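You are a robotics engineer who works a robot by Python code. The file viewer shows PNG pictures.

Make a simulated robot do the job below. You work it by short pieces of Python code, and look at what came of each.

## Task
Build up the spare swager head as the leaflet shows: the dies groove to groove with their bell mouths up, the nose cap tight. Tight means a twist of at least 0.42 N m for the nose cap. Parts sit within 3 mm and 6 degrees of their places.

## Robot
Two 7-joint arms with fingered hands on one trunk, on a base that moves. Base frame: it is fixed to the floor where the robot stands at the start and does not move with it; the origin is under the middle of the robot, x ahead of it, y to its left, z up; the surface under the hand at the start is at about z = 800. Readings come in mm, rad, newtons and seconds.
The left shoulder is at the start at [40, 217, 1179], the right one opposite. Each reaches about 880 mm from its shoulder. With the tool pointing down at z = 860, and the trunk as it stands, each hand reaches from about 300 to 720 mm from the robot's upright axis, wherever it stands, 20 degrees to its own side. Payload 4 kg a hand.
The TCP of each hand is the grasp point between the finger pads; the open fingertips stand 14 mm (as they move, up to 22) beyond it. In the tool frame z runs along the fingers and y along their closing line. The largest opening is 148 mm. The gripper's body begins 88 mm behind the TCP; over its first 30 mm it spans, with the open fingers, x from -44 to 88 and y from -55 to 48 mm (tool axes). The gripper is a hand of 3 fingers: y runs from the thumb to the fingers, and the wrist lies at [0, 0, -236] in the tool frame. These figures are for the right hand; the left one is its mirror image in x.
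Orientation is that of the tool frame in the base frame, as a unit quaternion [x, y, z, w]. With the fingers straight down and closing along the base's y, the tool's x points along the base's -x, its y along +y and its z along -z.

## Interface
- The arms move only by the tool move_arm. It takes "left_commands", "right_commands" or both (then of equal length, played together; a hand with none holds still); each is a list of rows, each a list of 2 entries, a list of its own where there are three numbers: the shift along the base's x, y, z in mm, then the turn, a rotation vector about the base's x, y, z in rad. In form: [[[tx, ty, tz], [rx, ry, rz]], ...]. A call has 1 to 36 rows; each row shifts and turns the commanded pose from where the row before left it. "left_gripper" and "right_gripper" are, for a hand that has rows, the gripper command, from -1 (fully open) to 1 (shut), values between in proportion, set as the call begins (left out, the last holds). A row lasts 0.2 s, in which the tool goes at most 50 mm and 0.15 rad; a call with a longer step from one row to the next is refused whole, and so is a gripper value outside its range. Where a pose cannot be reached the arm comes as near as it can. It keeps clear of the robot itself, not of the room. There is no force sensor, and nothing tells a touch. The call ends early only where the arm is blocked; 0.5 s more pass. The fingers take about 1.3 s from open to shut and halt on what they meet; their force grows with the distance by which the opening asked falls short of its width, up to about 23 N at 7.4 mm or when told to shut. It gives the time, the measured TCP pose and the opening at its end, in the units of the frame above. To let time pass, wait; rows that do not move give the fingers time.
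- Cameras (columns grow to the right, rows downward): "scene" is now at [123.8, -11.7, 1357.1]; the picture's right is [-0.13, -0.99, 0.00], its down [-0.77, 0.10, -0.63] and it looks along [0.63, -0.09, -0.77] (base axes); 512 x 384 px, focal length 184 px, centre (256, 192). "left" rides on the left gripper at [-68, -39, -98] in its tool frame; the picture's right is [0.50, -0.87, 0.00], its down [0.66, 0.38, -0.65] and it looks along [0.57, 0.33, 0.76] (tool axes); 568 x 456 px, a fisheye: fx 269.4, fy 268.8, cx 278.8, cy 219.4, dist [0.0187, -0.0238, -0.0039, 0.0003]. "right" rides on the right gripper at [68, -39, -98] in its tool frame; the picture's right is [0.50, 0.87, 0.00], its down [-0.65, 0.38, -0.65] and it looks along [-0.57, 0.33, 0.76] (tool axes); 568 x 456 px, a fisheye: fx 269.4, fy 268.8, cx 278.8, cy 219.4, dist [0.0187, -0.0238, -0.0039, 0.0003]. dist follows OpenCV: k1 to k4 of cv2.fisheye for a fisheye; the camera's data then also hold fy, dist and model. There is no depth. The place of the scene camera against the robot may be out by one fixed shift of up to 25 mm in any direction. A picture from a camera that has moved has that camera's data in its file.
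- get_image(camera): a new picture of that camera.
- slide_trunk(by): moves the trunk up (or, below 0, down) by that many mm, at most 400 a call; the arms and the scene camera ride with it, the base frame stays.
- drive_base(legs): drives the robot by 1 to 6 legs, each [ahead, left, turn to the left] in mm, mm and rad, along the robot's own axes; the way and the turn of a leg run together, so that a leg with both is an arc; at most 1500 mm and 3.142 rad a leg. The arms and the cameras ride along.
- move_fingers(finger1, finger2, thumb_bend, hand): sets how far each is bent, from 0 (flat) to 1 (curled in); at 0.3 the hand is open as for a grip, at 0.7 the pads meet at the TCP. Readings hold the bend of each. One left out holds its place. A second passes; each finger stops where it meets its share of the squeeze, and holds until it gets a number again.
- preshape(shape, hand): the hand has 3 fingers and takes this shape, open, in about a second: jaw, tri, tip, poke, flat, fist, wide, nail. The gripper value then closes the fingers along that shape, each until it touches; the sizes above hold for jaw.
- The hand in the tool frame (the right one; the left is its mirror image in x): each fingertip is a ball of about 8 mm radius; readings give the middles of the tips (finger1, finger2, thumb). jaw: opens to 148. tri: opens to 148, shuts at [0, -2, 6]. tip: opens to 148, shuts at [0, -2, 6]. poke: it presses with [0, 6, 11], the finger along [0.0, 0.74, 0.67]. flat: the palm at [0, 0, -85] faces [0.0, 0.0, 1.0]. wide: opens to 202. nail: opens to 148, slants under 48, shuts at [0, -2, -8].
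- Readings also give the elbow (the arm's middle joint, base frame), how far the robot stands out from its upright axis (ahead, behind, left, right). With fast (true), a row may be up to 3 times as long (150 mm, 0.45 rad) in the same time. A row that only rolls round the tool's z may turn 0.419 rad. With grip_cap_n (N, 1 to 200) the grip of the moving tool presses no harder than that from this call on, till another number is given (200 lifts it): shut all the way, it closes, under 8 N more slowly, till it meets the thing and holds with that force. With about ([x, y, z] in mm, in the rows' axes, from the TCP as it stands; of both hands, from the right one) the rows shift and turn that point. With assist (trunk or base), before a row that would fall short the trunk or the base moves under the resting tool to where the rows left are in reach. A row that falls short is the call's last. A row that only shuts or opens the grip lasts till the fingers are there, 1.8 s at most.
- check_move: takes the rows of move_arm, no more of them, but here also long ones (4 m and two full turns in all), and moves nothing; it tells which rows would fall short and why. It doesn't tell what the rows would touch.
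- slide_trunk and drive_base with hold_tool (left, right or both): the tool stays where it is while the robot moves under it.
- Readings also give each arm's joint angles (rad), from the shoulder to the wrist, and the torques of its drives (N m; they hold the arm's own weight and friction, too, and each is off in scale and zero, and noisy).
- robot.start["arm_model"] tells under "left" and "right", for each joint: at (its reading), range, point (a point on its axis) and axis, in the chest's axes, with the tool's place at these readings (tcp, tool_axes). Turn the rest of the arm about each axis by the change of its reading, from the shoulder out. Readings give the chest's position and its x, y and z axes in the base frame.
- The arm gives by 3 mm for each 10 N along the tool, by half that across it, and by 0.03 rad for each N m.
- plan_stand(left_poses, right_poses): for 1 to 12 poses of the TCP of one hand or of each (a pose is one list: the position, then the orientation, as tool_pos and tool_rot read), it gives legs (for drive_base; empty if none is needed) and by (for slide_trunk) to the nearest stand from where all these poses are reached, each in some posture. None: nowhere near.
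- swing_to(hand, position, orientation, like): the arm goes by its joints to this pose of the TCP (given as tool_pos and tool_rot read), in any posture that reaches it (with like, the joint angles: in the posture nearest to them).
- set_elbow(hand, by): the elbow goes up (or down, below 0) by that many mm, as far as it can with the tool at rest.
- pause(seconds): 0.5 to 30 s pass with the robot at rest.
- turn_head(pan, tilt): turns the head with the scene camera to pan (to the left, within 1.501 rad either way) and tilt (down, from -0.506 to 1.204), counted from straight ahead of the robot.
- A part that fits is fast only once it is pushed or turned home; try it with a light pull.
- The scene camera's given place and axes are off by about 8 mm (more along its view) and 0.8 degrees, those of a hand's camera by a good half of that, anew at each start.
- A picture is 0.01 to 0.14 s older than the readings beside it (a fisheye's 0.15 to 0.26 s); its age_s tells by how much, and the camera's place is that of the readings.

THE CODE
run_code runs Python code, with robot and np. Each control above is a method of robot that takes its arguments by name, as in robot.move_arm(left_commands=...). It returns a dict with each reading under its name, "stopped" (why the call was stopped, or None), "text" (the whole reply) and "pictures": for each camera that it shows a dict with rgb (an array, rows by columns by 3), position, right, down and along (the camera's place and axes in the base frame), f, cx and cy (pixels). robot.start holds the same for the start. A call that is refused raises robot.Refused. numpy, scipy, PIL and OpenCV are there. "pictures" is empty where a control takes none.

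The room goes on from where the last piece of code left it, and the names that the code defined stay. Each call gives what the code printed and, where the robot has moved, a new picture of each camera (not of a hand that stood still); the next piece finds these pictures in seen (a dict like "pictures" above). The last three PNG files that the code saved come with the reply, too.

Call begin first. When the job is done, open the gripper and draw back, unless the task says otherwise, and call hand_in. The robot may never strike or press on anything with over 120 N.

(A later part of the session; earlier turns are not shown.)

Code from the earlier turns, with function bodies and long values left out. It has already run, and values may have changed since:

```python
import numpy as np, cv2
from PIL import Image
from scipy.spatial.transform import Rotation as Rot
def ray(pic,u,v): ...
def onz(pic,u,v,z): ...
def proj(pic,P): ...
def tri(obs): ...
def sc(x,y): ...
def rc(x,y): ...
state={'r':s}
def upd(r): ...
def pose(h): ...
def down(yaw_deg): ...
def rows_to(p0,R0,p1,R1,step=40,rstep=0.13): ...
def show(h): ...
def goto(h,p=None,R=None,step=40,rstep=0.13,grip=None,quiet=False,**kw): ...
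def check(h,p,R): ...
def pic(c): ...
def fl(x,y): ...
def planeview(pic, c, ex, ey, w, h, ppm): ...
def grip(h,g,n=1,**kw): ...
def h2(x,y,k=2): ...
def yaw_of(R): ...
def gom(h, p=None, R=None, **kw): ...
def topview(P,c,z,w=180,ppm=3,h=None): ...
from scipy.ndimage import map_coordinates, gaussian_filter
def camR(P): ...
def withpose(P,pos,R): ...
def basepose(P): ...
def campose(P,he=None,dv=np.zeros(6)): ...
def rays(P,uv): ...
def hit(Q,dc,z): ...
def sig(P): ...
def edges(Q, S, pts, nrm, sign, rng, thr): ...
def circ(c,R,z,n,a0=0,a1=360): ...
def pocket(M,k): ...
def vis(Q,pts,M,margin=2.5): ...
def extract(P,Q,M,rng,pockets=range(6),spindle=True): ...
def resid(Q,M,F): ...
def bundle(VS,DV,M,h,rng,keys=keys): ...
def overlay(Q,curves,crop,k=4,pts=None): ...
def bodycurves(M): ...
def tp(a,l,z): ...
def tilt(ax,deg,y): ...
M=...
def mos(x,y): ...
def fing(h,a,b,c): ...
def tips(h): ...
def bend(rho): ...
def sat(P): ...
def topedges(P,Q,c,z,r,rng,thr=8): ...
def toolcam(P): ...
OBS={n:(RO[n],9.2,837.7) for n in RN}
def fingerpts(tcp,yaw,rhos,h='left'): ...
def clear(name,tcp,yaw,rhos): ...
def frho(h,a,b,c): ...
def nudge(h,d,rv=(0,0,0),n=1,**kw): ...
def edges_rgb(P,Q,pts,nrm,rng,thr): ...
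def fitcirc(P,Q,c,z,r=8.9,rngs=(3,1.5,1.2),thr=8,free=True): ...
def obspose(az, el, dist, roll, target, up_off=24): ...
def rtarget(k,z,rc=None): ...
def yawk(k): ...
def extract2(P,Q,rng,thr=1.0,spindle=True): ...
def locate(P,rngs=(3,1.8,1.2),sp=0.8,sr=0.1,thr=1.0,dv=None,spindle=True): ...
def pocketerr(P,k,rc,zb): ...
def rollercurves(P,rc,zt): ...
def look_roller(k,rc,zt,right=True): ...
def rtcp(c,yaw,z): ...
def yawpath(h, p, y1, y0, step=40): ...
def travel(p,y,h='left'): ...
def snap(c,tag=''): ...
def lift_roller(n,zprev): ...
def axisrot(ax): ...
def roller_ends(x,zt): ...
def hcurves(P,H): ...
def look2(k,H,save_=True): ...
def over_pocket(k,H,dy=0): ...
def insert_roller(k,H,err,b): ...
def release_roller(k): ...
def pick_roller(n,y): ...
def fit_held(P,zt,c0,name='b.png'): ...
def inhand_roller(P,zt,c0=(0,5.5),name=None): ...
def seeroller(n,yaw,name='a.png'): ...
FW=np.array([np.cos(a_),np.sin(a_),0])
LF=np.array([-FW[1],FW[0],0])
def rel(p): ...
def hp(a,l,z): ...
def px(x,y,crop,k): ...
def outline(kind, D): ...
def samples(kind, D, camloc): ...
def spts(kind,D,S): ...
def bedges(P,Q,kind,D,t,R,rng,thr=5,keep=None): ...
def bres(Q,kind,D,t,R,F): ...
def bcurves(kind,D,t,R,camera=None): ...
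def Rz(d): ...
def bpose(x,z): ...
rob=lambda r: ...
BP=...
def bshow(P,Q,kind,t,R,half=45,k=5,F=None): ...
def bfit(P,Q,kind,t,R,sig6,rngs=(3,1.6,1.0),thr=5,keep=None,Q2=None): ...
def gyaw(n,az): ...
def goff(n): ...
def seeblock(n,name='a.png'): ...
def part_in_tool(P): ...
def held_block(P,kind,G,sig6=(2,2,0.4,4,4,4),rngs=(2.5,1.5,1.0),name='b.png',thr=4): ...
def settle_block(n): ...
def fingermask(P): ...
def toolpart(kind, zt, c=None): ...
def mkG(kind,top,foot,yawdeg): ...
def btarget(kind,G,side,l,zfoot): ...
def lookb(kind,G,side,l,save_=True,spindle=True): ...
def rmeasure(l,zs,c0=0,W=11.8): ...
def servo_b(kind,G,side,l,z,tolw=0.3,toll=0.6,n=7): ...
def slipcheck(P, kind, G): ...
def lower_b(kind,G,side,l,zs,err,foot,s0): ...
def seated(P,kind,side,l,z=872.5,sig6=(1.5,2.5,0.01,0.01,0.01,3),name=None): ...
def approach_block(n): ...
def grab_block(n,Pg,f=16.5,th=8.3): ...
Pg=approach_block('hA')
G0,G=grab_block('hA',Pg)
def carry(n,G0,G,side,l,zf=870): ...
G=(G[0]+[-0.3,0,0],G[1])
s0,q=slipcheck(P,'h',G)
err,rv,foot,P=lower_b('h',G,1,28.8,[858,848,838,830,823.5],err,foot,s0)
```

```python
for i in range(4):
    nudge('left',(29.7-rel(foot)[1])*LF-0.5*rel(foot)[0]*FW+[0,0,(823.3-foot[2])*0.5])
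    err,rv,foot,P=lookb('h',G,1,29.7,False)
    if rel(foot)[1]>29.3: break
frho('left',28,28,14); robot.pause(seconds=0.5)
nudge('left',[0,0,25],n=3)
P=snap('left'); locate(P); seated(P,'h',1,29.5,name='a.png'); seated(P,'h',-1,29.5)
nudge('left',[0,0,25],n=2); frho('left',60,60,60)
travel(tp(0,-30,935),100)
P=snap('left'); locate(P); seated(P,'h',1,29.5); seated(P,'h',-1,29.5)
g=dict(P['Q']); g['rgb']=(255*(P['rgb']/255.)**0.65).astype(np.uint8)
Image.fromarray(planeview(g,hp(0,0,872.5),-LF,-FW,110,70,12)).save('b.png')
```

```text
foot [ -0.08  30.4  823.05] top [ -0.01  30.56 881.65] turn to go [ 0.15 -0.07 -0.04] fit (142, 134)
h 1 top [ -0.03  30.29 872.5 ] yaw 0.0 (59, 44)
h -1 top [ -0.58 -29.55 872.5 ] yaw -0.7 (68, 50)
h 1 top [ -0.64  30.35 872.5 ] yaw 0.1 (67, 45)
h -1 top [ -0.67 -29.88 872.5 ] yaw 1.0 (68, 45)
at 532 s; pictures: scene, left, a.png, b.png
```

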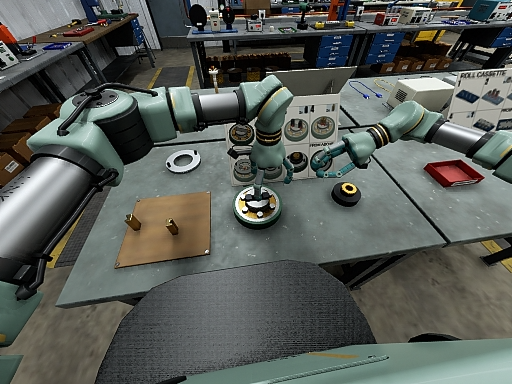

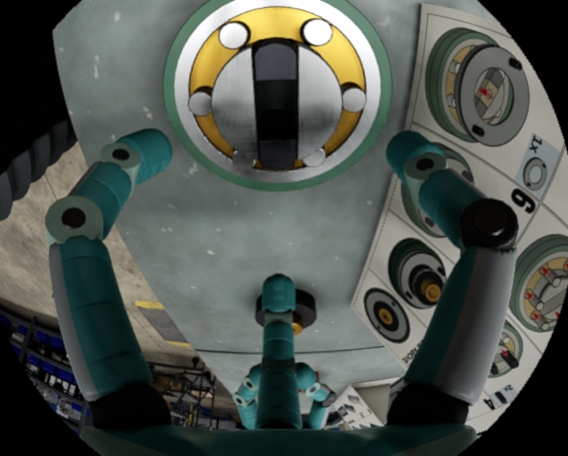

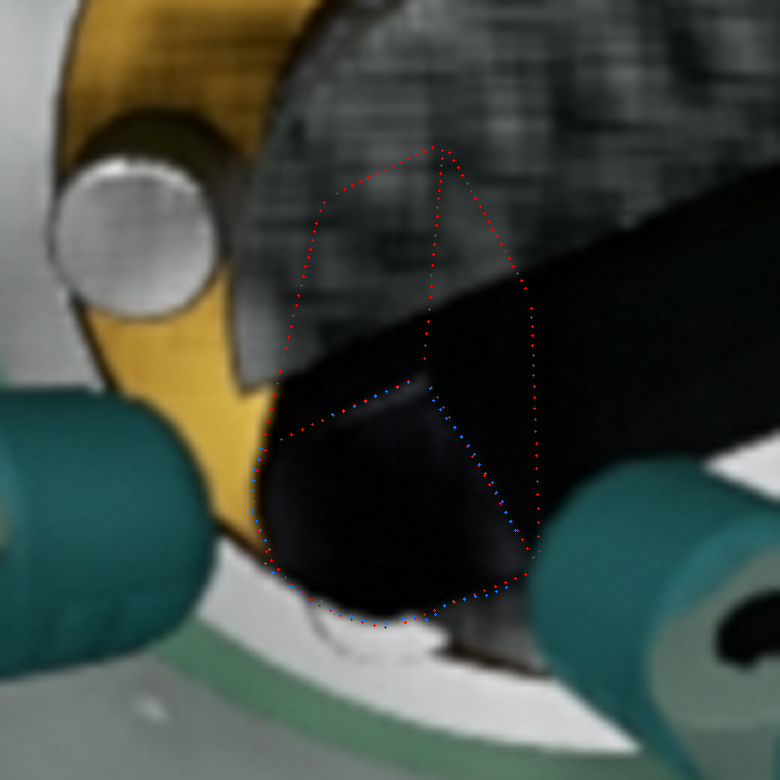

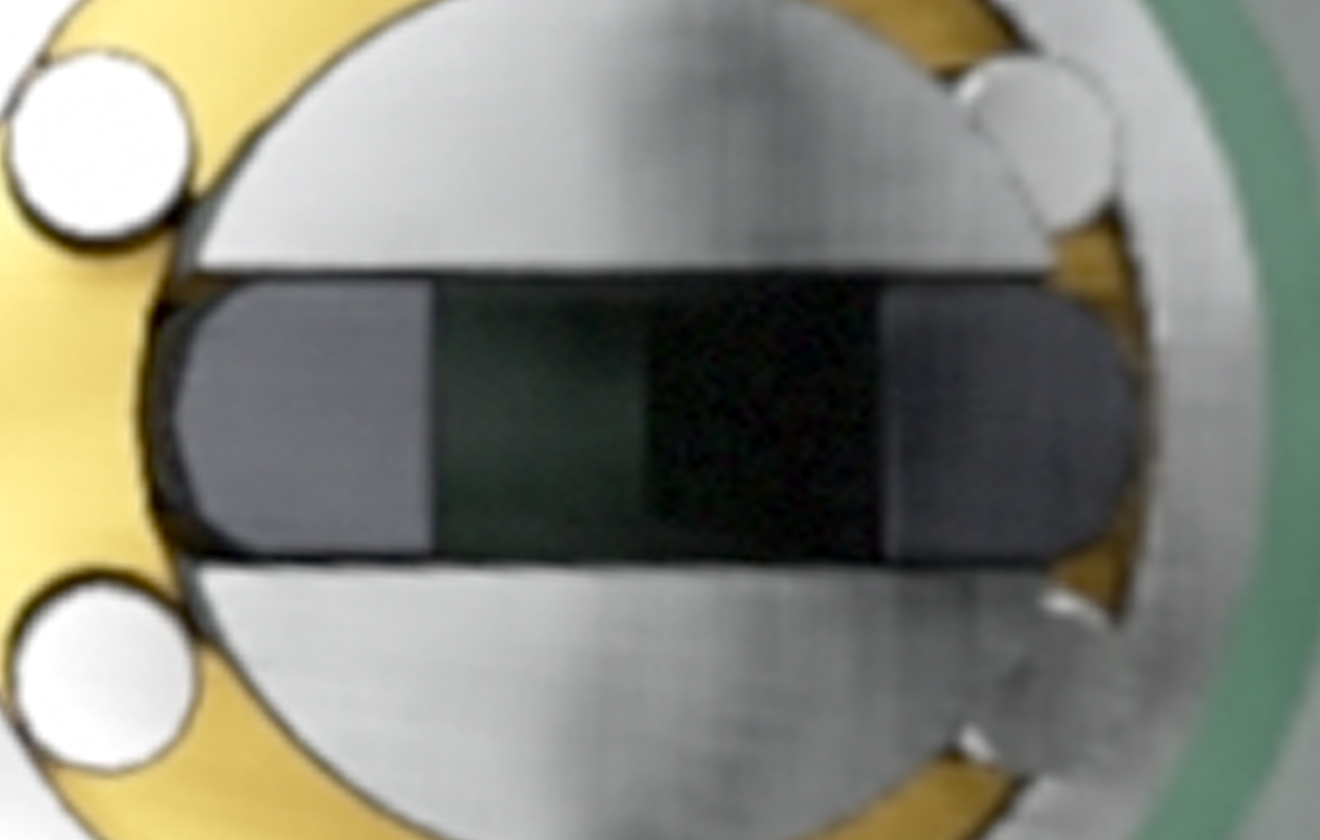

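```python
Pg=approach_block('dB')
G0,G=grab_block('dB',Pg)
```

```text
clear 64.56657037056047
tcp [547.73 218.27 904.  ] vs survey [ 0.12 -1.13  0.56  0.16] (148, 138) to go [-0.09 -2.51] [-0.06  0.25 -0.01]
tcp [547.26 214.8  887.99] vs survey [-0.46 -0.79  0.42  0.02] (142, 121) to go [-0.19  1.29] [ 0.02  0.16 -0.15]
tcp [545.3  217.44 865.99] vs survey [-0.83 -0.14  0.52 -0.04] (146, 137) to go [ 1.41 -0.7 ] [-0.16  0.12  0.4 ]
tcp [547.1 216.  865.5] vs survey [ 0.09 -0.72  0.23  0.01] (146, 136) to go [0.53 0.16] [-0.11  0.19  0.35]
tcp [547.23 216.8  866.93] vs survey [-0.95  0.07  0.64  0.27] (132, 124) to go [-0.66  0.15] [-0.13  0.17  0.63]
tcp [546.2  216.75 866.27] vs survey [-1.5  -0.66  0.38  0.03] (144, 137) to go [-0.17 -0.53] [-0.16  0.18  0.46]
tcp [546.23 216.39 866.17] vs survey [-1.4  -0.66  0.4  -0.07] (144, 133) to go [-0.09 -0.17] [-0.16  0.18  0.29]
[ 0.28  6.26 -1.3 ] [-0.1  -0.09 -0.29]
[-17.1   9.2   6.9  16.6   9.3   7.6   0.6 -10.2   7.1] [0.63, 0.63, 0.7]
held: top [-0.42  4.69 -0.79] foot [-0.38  6.02 57.59] change [-0.71 -1.57  0.5  -1.21  0.13 -0.08] (90, 88) sd [0.3  0.19 0.4  0.18 0.27 0.45]
at 547 s; pictures: scene, left, a.png, c.png
```

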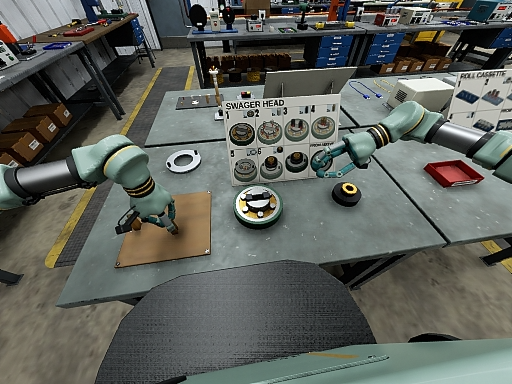

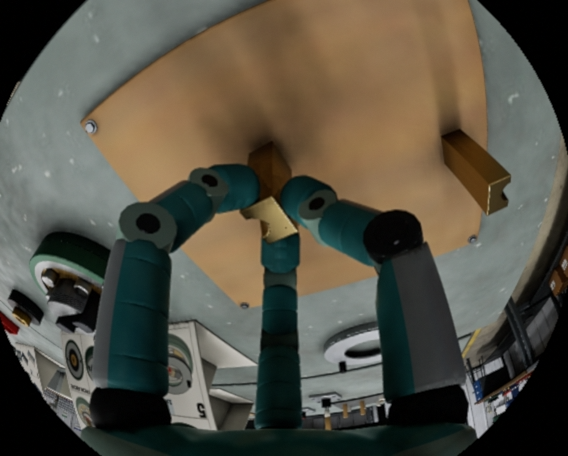

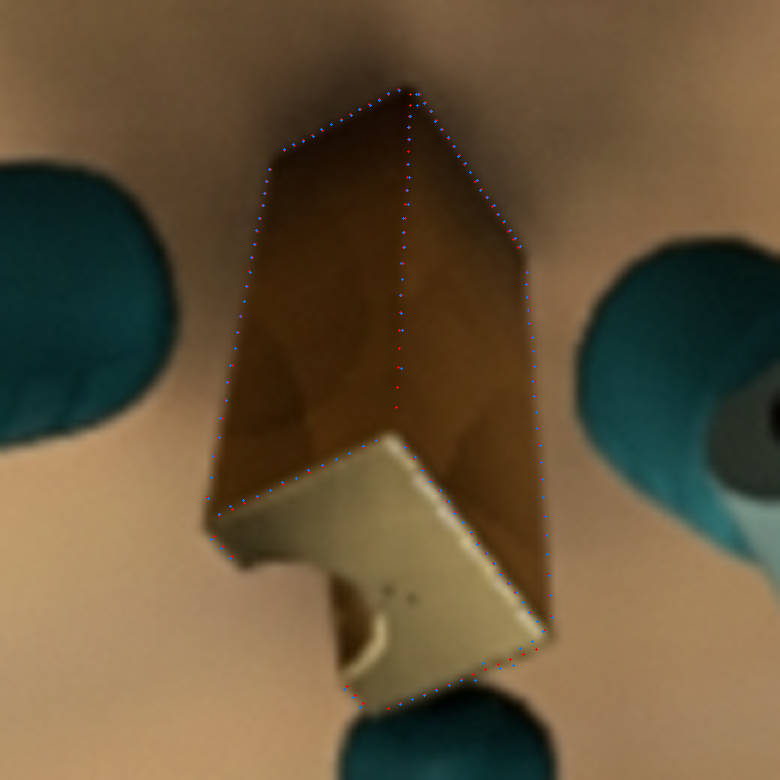

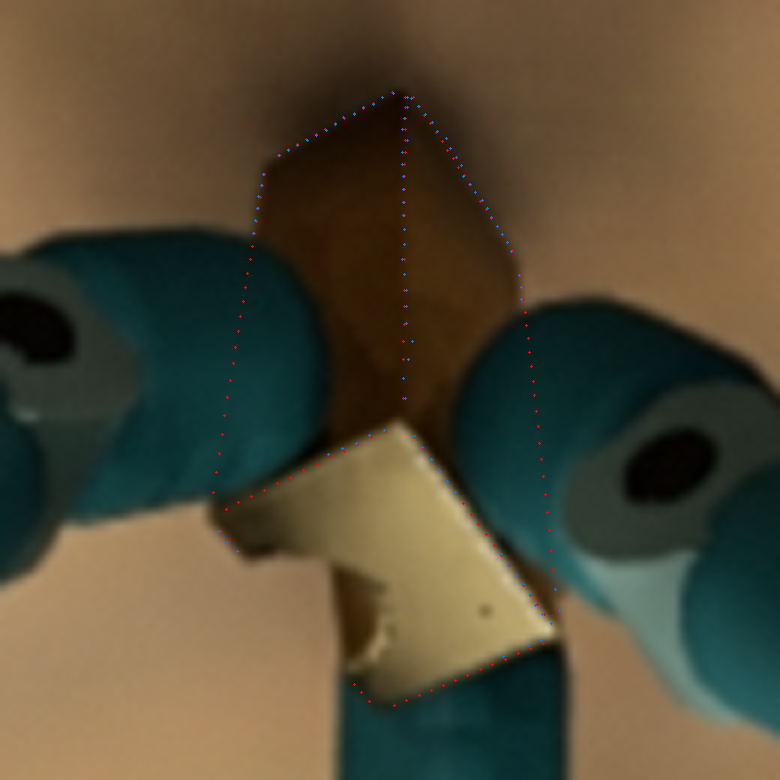

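```python
G,(err,rv,foot,P)=carry('dB',G0,G,1,9.3,879)
print(rmeasure(1,[892,900,906],0))
```

```text
held: top [-0.6   4.73 -0.75] foot [-0.3   6.24 57.63] change [-0.18  0.04  0.04 -0.17  0.26  0.23] (89, 88) sd [0.24 0.16 0.27 0.17 0.25 0.42]
held: top [-0.59  4.78 -0.75] foot [-0.16  6.26 57.63] change [0.01 0.05 0.   0.02 0.13 0.32] (87, 76) sd [0.24 0.17 0.27 0.18 0.25 0.47]
turn in hand [-1.45  0.43  0.19]
 foot [ -0.02   9.43 895.23] top [  0.     9.53 953.63] turn to go [ 0.1  -0.02  0.08] fit (184, 172)
 foot [  0.19  10.28 878.58] top [  0.18  10.38 936.97] turn to go [0.1  0.01 0.09] fit (180, 163)
[[-0.67 25.25]
 [-1.12 26.15]
 [-0.75 25.4 ]]
at 557 s; pictures: scene, left, b.png, a.png
```

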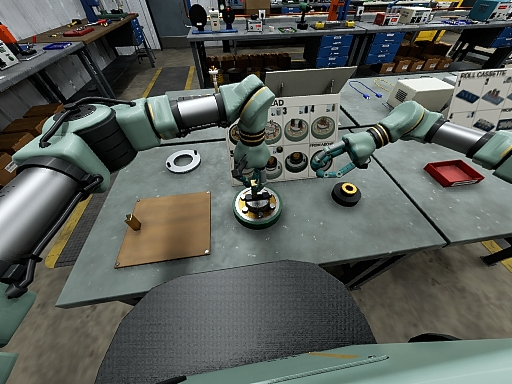

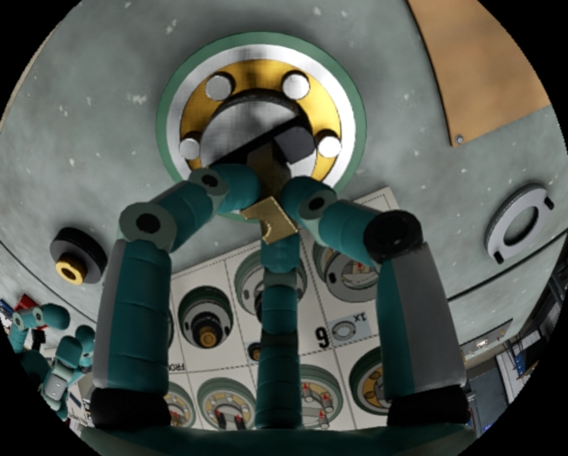

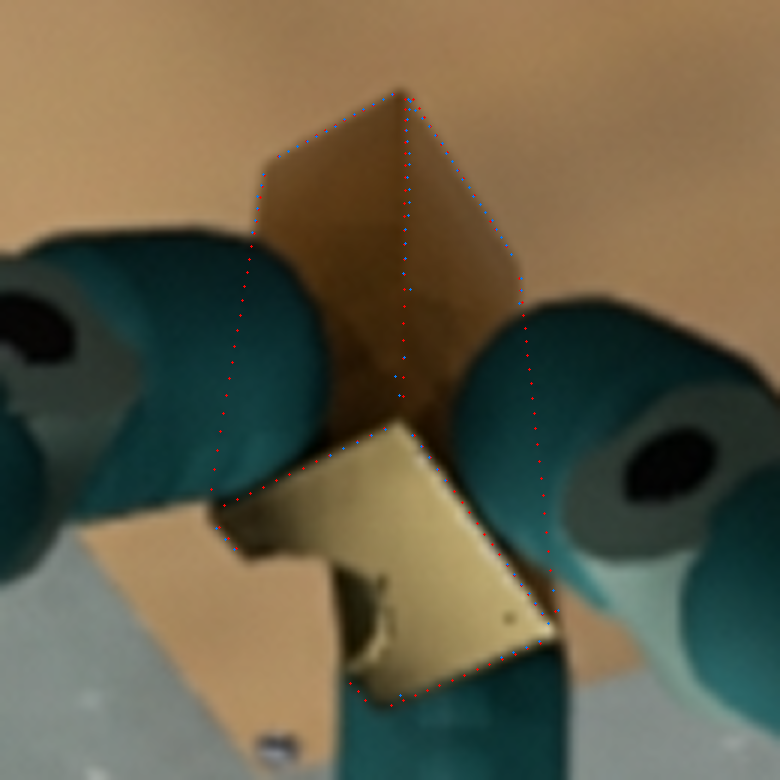

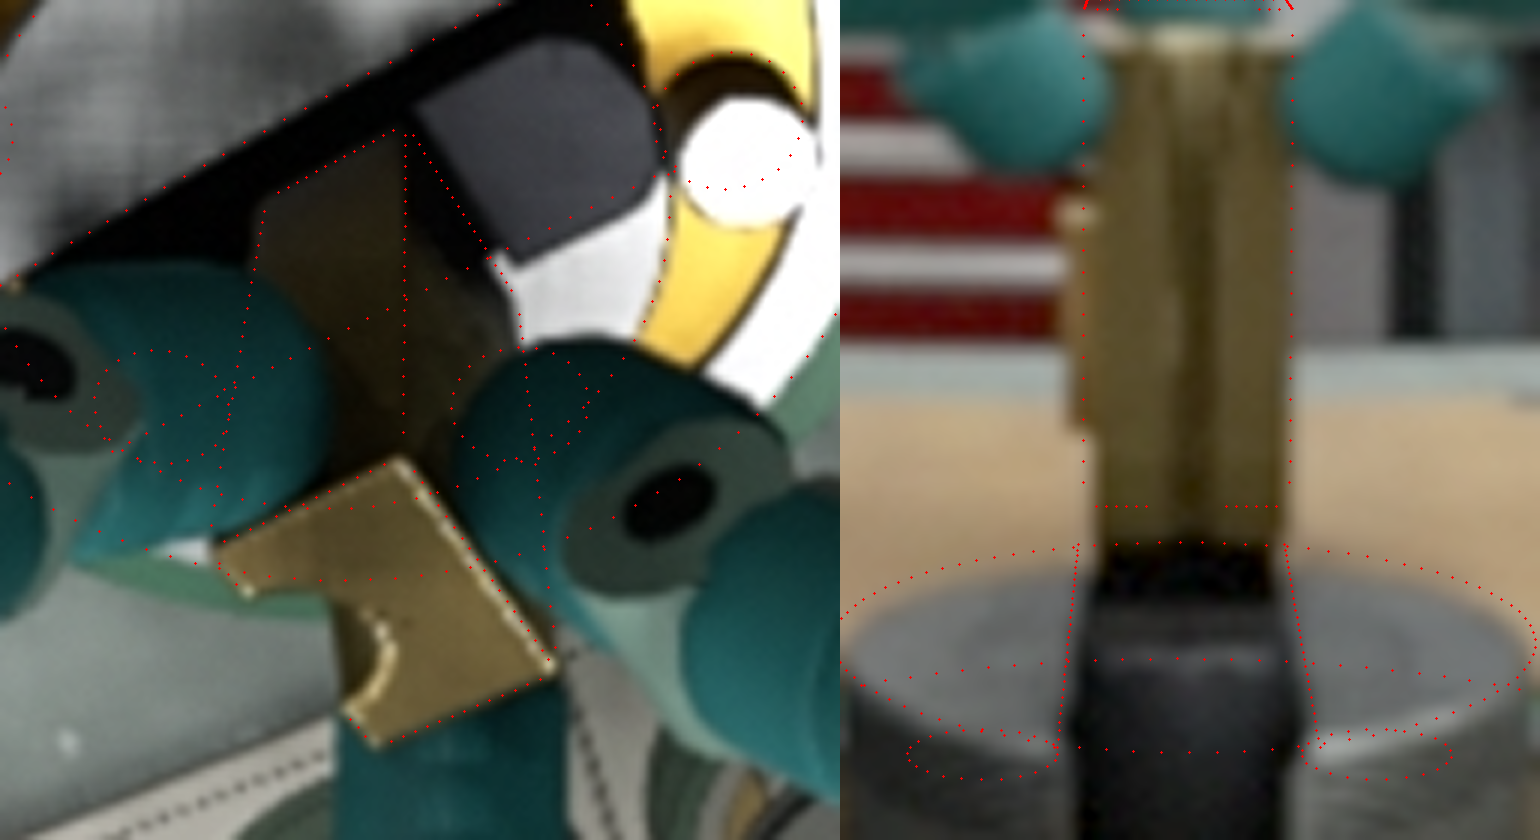

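```python
G=(G[0]+[0.2,0,0],G[1])
err,rv,foot,P=servo_b('d',G,1,8.2,876.5,0.6,0.7)
s0,q=slipcheck(P,'d',G); print(s0,q)
err,rv,foot,P=lower_b('d',G,1,8.2,[867],err,foot,s0)
err,rv,foot,P=servo_b('d',G,1,8.2,866.3,0.3,0.8)
err,rv,foot,P=lower_b('d',G,1,8.5,[858,846,834],err,foot,s0)
```

```text
foot [  0.38  10.47 878.8 ] top [  0.39  10.57 937.2 ] turn to go [ 0.1  -0.01  0.08] fit (181, 168)
 foot [  0.88   8.09 876.13] top [  0.92   8.18 934.53] turn to go [ 0.09 -0.03  0.13] fit (180, 168)
 foot [  0.05   7.71 876.25] top [  0.08   7.83 934.65] turn to go [ 0.11 -0.03  0.08] fit (179, 168)
[-0.33 -0.16 -0.46] (23, 22)
 foot [  0.96   7.32 866.59] top [  1.     7.43 924.99] turn to go [ 0.1  -0.04  0.1 ] fit (182, 168)
   slip [-0.   -0.   -0.22] (22, 20)
 foot [  1.     7.37 866.65] top [  1.04   7.49 925.05] turn to go [ 0.11 -0.04  0.09] fit (183, 168)
 foot [  0.57   8.49 866.62] top [  0.57   8.57 925.02] turn to go [0.08 0.   0.06] fit (181, 161)
 foot [  0.61   8.54 866.66] top [  0.61   8.63 925.06] turn to go [ 0.09 -0.    0.06] fit (180, 167)
 foot [  0.59   8.5  866.66] top [  0.58   8.58 925.06] turn to go [0.08 0.   0.06] fit (182, 161)
 foot [ -0.1    7.71 866.63] top [ -0.12   7.82 925.03] turn to go [0.11 0.01 0.06] fit (179, 160)
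 foot [ -0.76   7.   857.7 ] top [ -0.74   7.09 916.1 ] turn to go [ 0.09 -0.02  0.15] fit (169, 158)
   slip [-0.03  0.06 -0.06] (19, 19)
 foot [ -0.88   9.45 846.4 ] top [ -0.88   9.55 904.8 ] turn to go [0.1  0.01 0.07] fit (158, 141)
   slip [-0.03  0.07 -0.06] (20, 19)
 foot [  0.1    8.94 834.04] top [  0.11   9.05 892.44] turn to go [ 0.1  -0.01  0.12] fit (149, 139)
   slip [0.05 0.08 0.04] (24, 23)
at 571 s; pictures: scene, left, a.png
```

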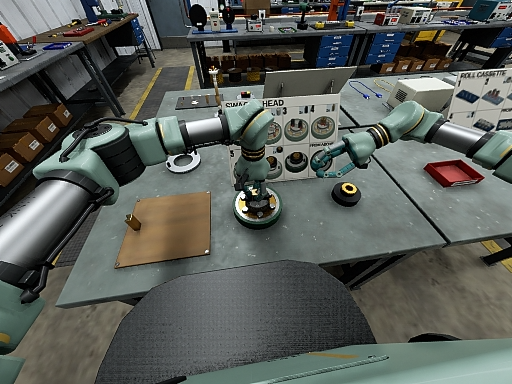

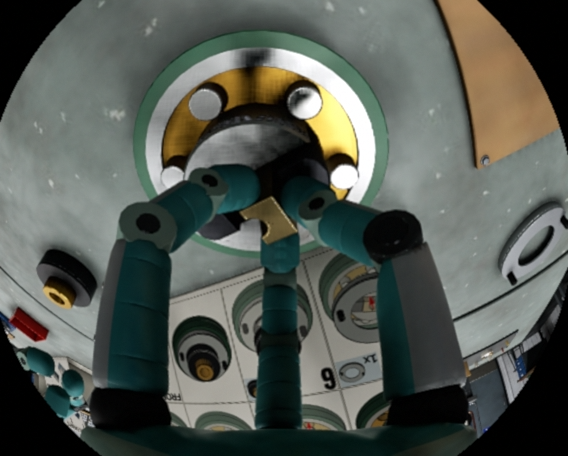

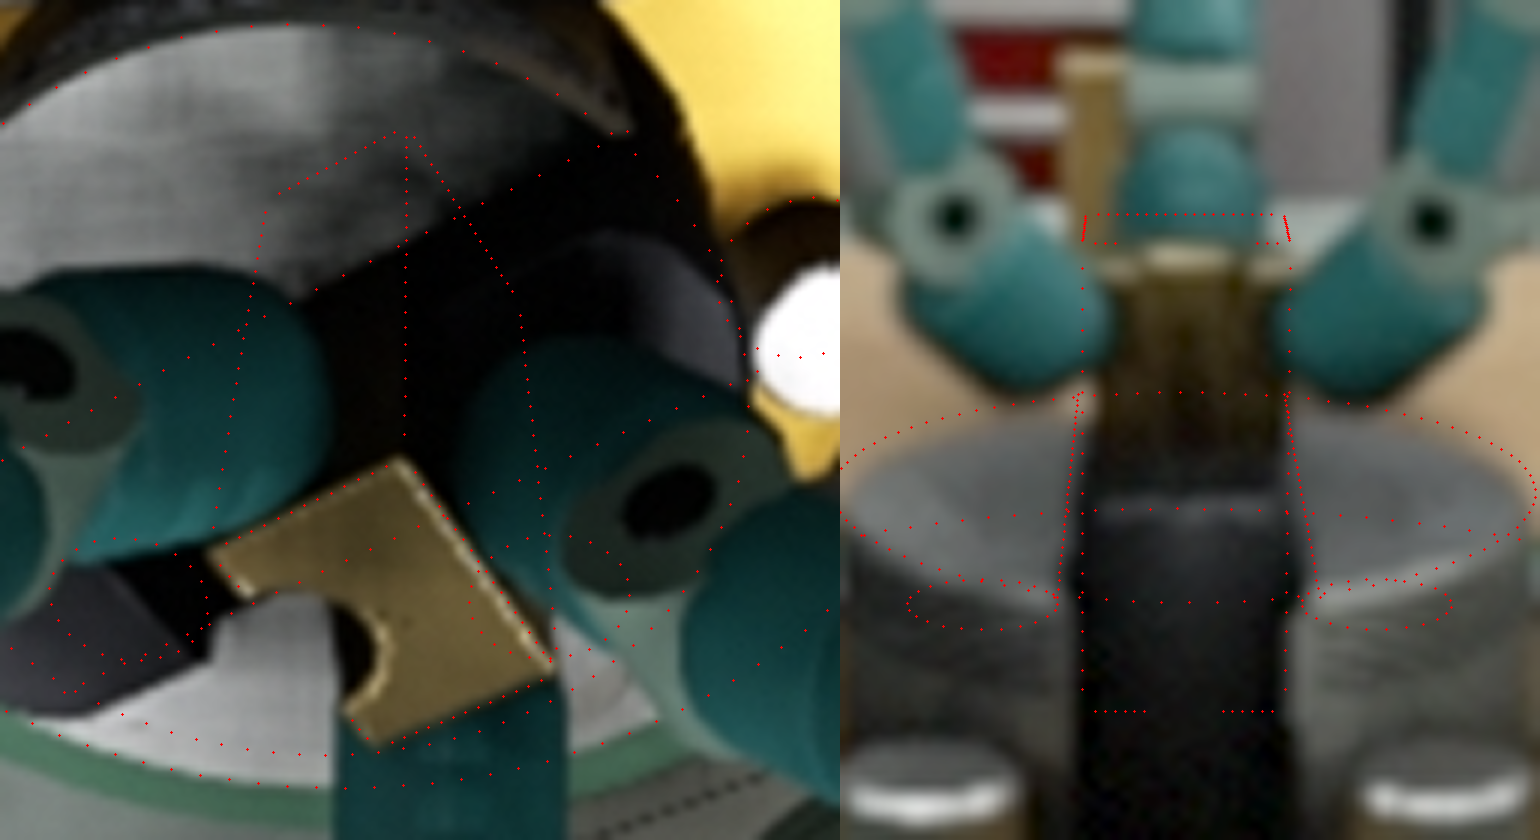

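```python
def thumb_away():
    for rho in (16,26,36,46,56):
        r=upd(robot.move_fingers(thumb_bend=bend(rho),hand='left'))
    print(tips('left').ravel())
thumb_away()
err,rv,foot,P=lookb('d',G,1,9.5); s_,q=slipcheck(P,'d',G); print(s_-s0,q)
```

```text
[-17.6  10.4   6.6  16.   10.9   6.4   0.5 -55.6   6.3]
 foot [  0.25   9.13 834.21] top [  0.26   9.24 892.61] turn to go [ 0.1  -0.02  0.14] fit (183, 171)
[-2.37 -0.41 -0.86] (34, 27)
at 577 s; pictures: scene, left, a.png
```

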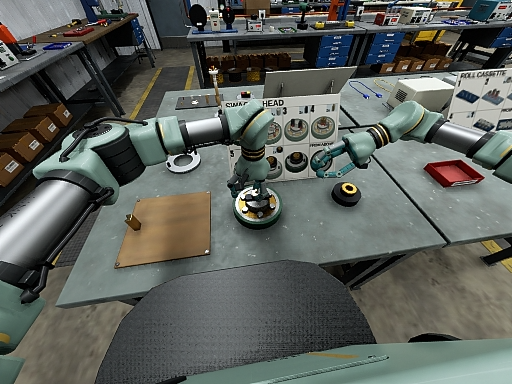

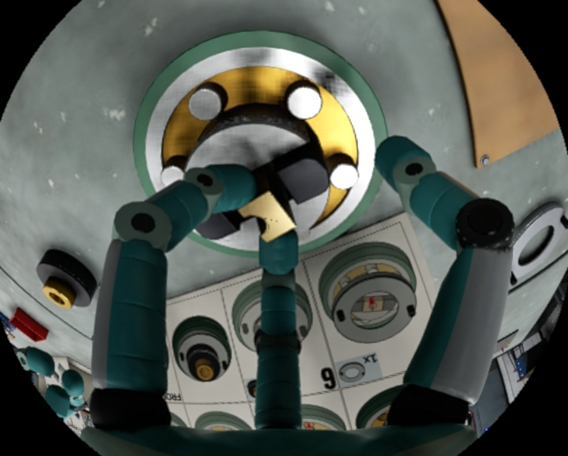

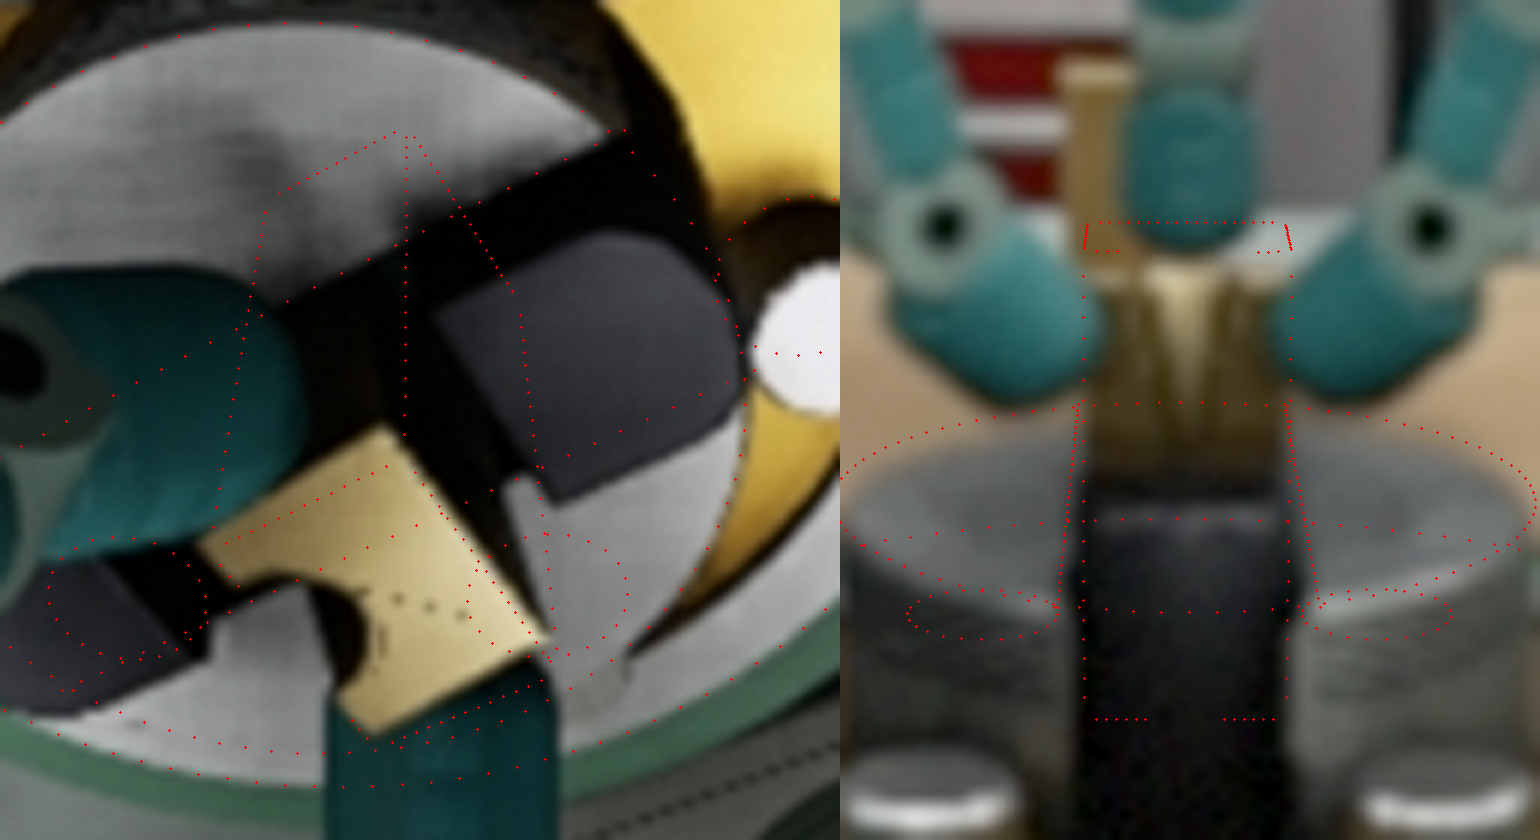

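```python
Gt=held_block(P,'d',(G[0]+[0,-0.5,2],Rot.from_rotvec(np.radians([-7,0,0]))*G[1]),sig6=(0.5,2,2,5,0.5,1),name='b.png')
for rho in (46,36,26,16,12):
    upd(robot.move_fingers(thumb_bend=bend(rho),hand='left'))
upd(robot.move_fingers(thumb_bend=bend(8.3),hand='left')); print(tips('left').ravel())
err,rv,foot,P=lookb('d',G,1,9.5)
Gt=held_block(P,'d',Gt,sig6=(0.5,2,2,5,0.5,1),name='c.png')
```

```text
held: top [-1.23  5.31  1.46] foot [-1.18 14.33 59.16] change [-0.84  1.03  0.21 -0.44 -0.57 -1.27] (82, 64) sd [0.37 0.23 0.54 0.22 0.31 0.46]
[-13.3   8.6   5.8  13.5   7.8   6.8  -0.4  -9.9   6.2]
 foot [  0.28   9.02 834.62] top [  0.28   9.13 893.02] turn to go [0.1  0.   0.11] fit (149, 143)
held: top [-1.25  7.5  -0.11] foot [-1.37 16.86 57.53] change [-0.02  2.2  -1.58 -0.33 -0.08  0.6 ] (48, 29) sd [0.43 0.51 1.22 0.29 0.42 0.64]
at 584 s; pictures: scene, left, b.png, a.png, c.png
```

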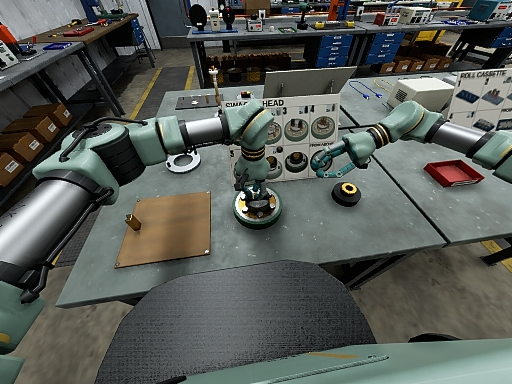

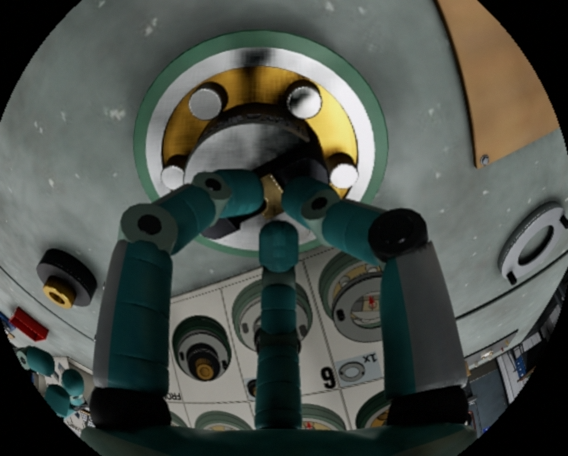

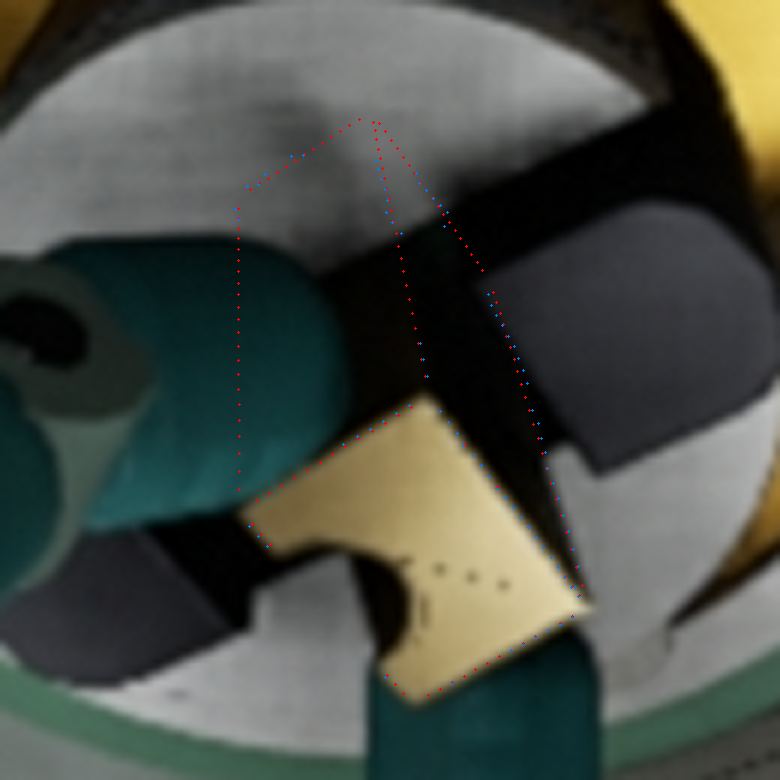

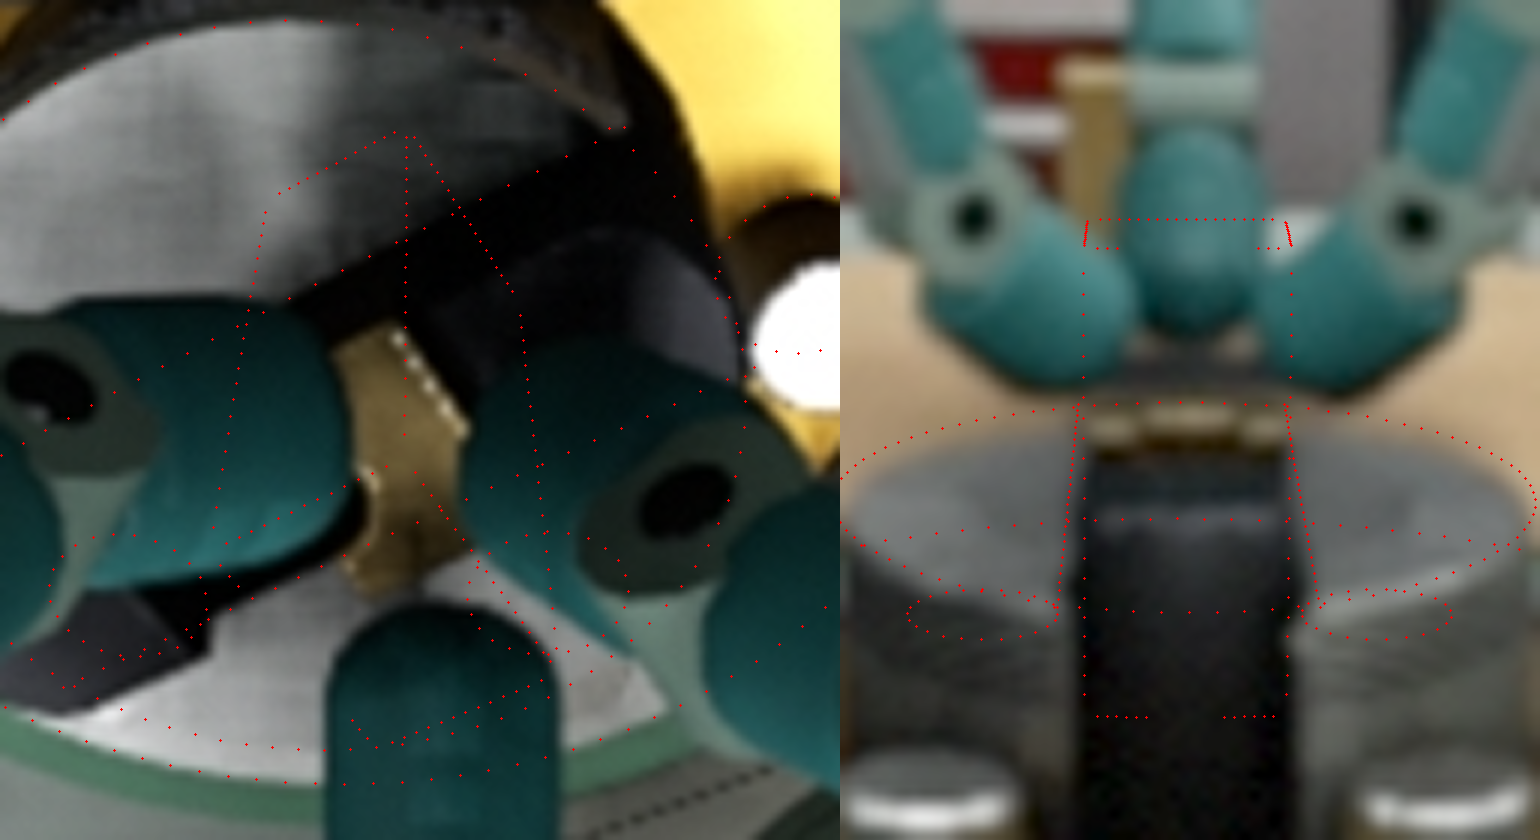

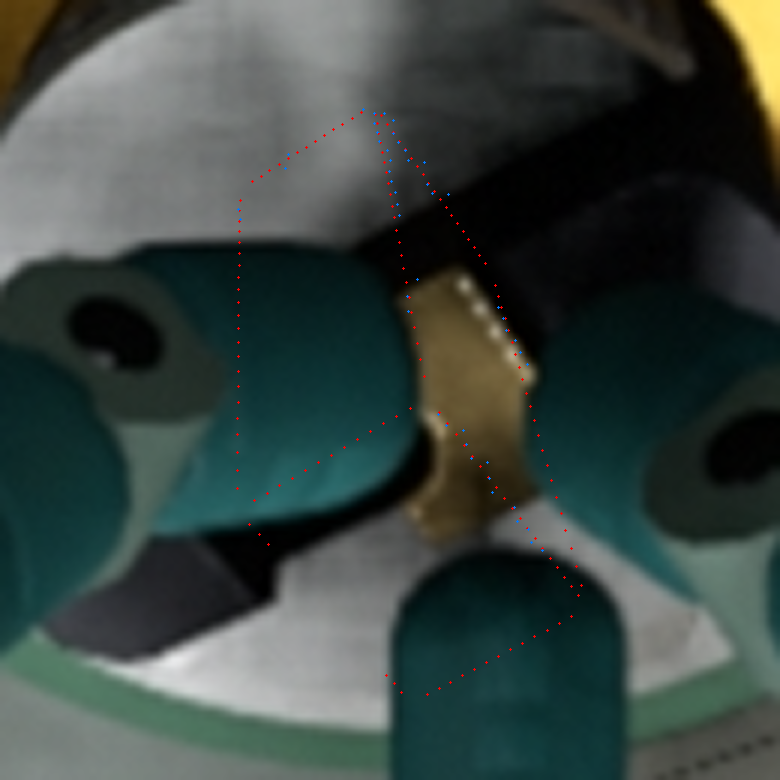

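```python
nudge('left',[0,0,20],n=2); frho('left',60,60,60)
P=snap('left'); locate(P); t,R=seated(P,'d',1,8,name='a.png',sig6=(1.5,3,0.01,0.01,0.01,3))
gom('left',hp(0,-30,935),down(162),quiet=True); travel(hp(0,-30,935),100)
P=snap('left'); locate(P); seated(P,'h',1,30); seated(P,'h',-1,29.5); seated(P,'d',1,rel(t)[1])
g=dict(P['Q']); g['rgb']=(255*(P['rgb']/255.)**0.65).astype(np.uint8)
Image.fromarray(planeview(g,hp(0,0,872.5),-LF,-FW,110,70,12)).save('b.png')
```

```text
d 1 top [  0.62   8.08 872.5 ] yaw 0.4 (51, 33)
h 1 top [ -0.6   27.61 872.5 ] yaw -0.6 (56, 45)
h -1 top [ -0.65 -29.83 872.5 ] yaw -0.7 (64, 47)
d 1 top [ -0.72   8.06 872.5 ] yaw -0.3 (41, 32)
at 591 s; pictures: scene, left, a.png, b.png
```

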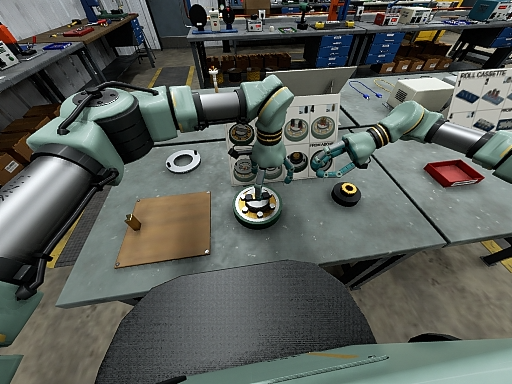

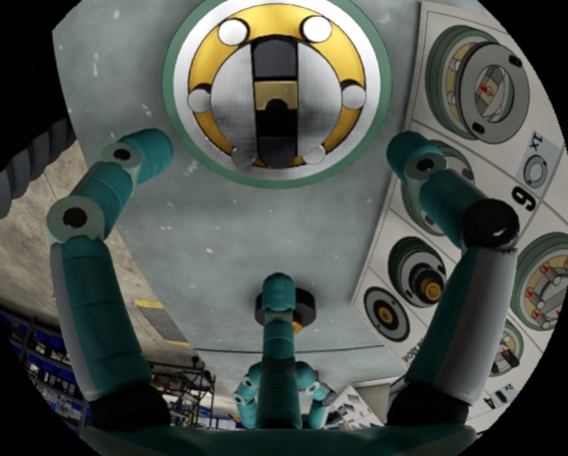

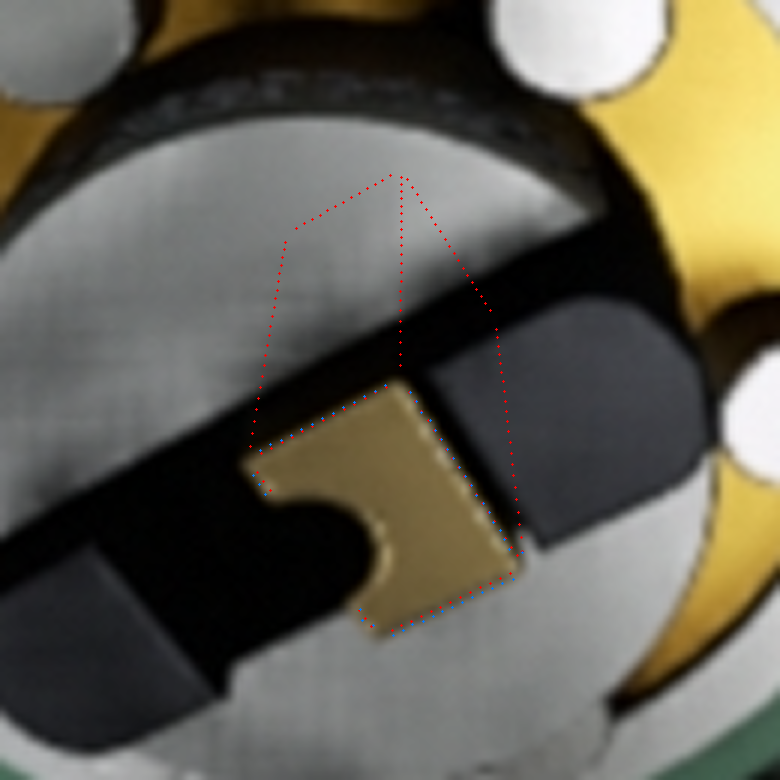

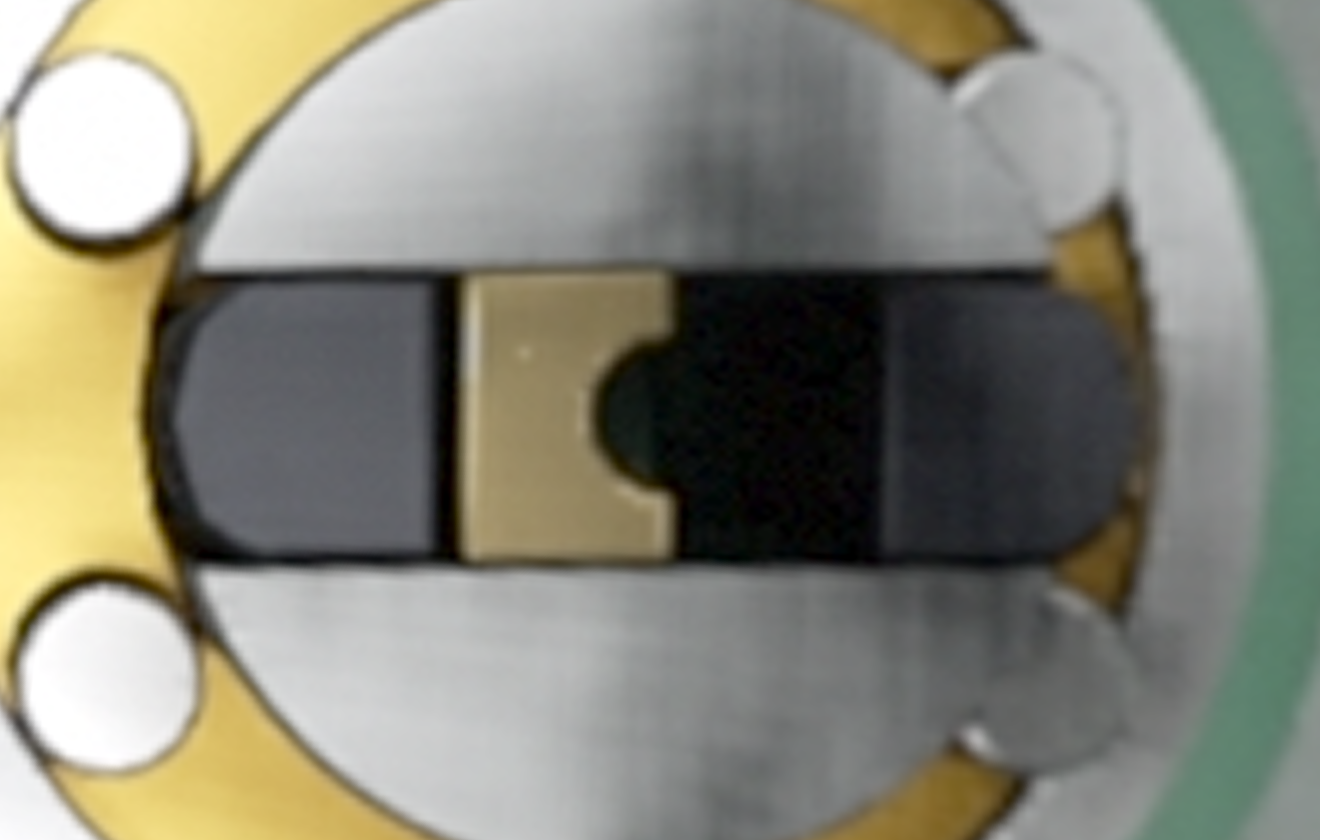

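```python
GV=[]
for y,a in ((192,12),(12,-12)):
    travel(hp(a,-9,925),y); gom('left',hp(a,-9,905),down(y),quiet=True)
    P=snap('left'); locate(P); GV.append(P); print(P['fit'],rel(P['Q']['position']))
ims=[]
for P in GV:
    g=dict(P['Q']); g['rgb']=(255*(P['rgb']/255.)**0.65).astype(np.uint8)
    ims.append(planeview(g,hp(0,0,873.5),-LF,-FW,100,40,14))
    lin=(P['rgb'].astype(float)/255)**2.2
    ls=np.arange(-25,25,0.1); out=[]
    for a in (-9.5,9.5):
        pts=np.array([[hp(a+da,l,873.5) for l in ls] for da in (-0.6,0,0.6)]); uv=proj(P['Q'],pts)
        v=map_coordinates(P['rgb'].astype(float).mean(2),[uv[...,1],uv[...,0]],order=3).mean(0); gr=np.gradient(gaussian_filter(v,2))
        for lo,hi,sg in ((-21,-16,-1),(-3,2,1),(14,17.5,-1),(17.5,21,1)):
            m=(ls>lo)&(ls<hi); out.append(ls[m][np.argmax(sg*gr[m])])
    print(np.array(out).reshape(2,4))
Image.fromarray(np.vstack(ims)).save('a.png')
```

```text
(239, 218) [-69.45  -9.61 995.22]
(238, 228) [ 64.86  -7.8  995.78]
[[-18.7  -0.2  16.2  19.4]
 [-19.    0.3  17.4  19.5]]
[[-18.7   0.5  15.7  19.4]
 [-18.2   0.1  16.2  19.4]]
at 603 s; pictures: scene, left, a.png
```

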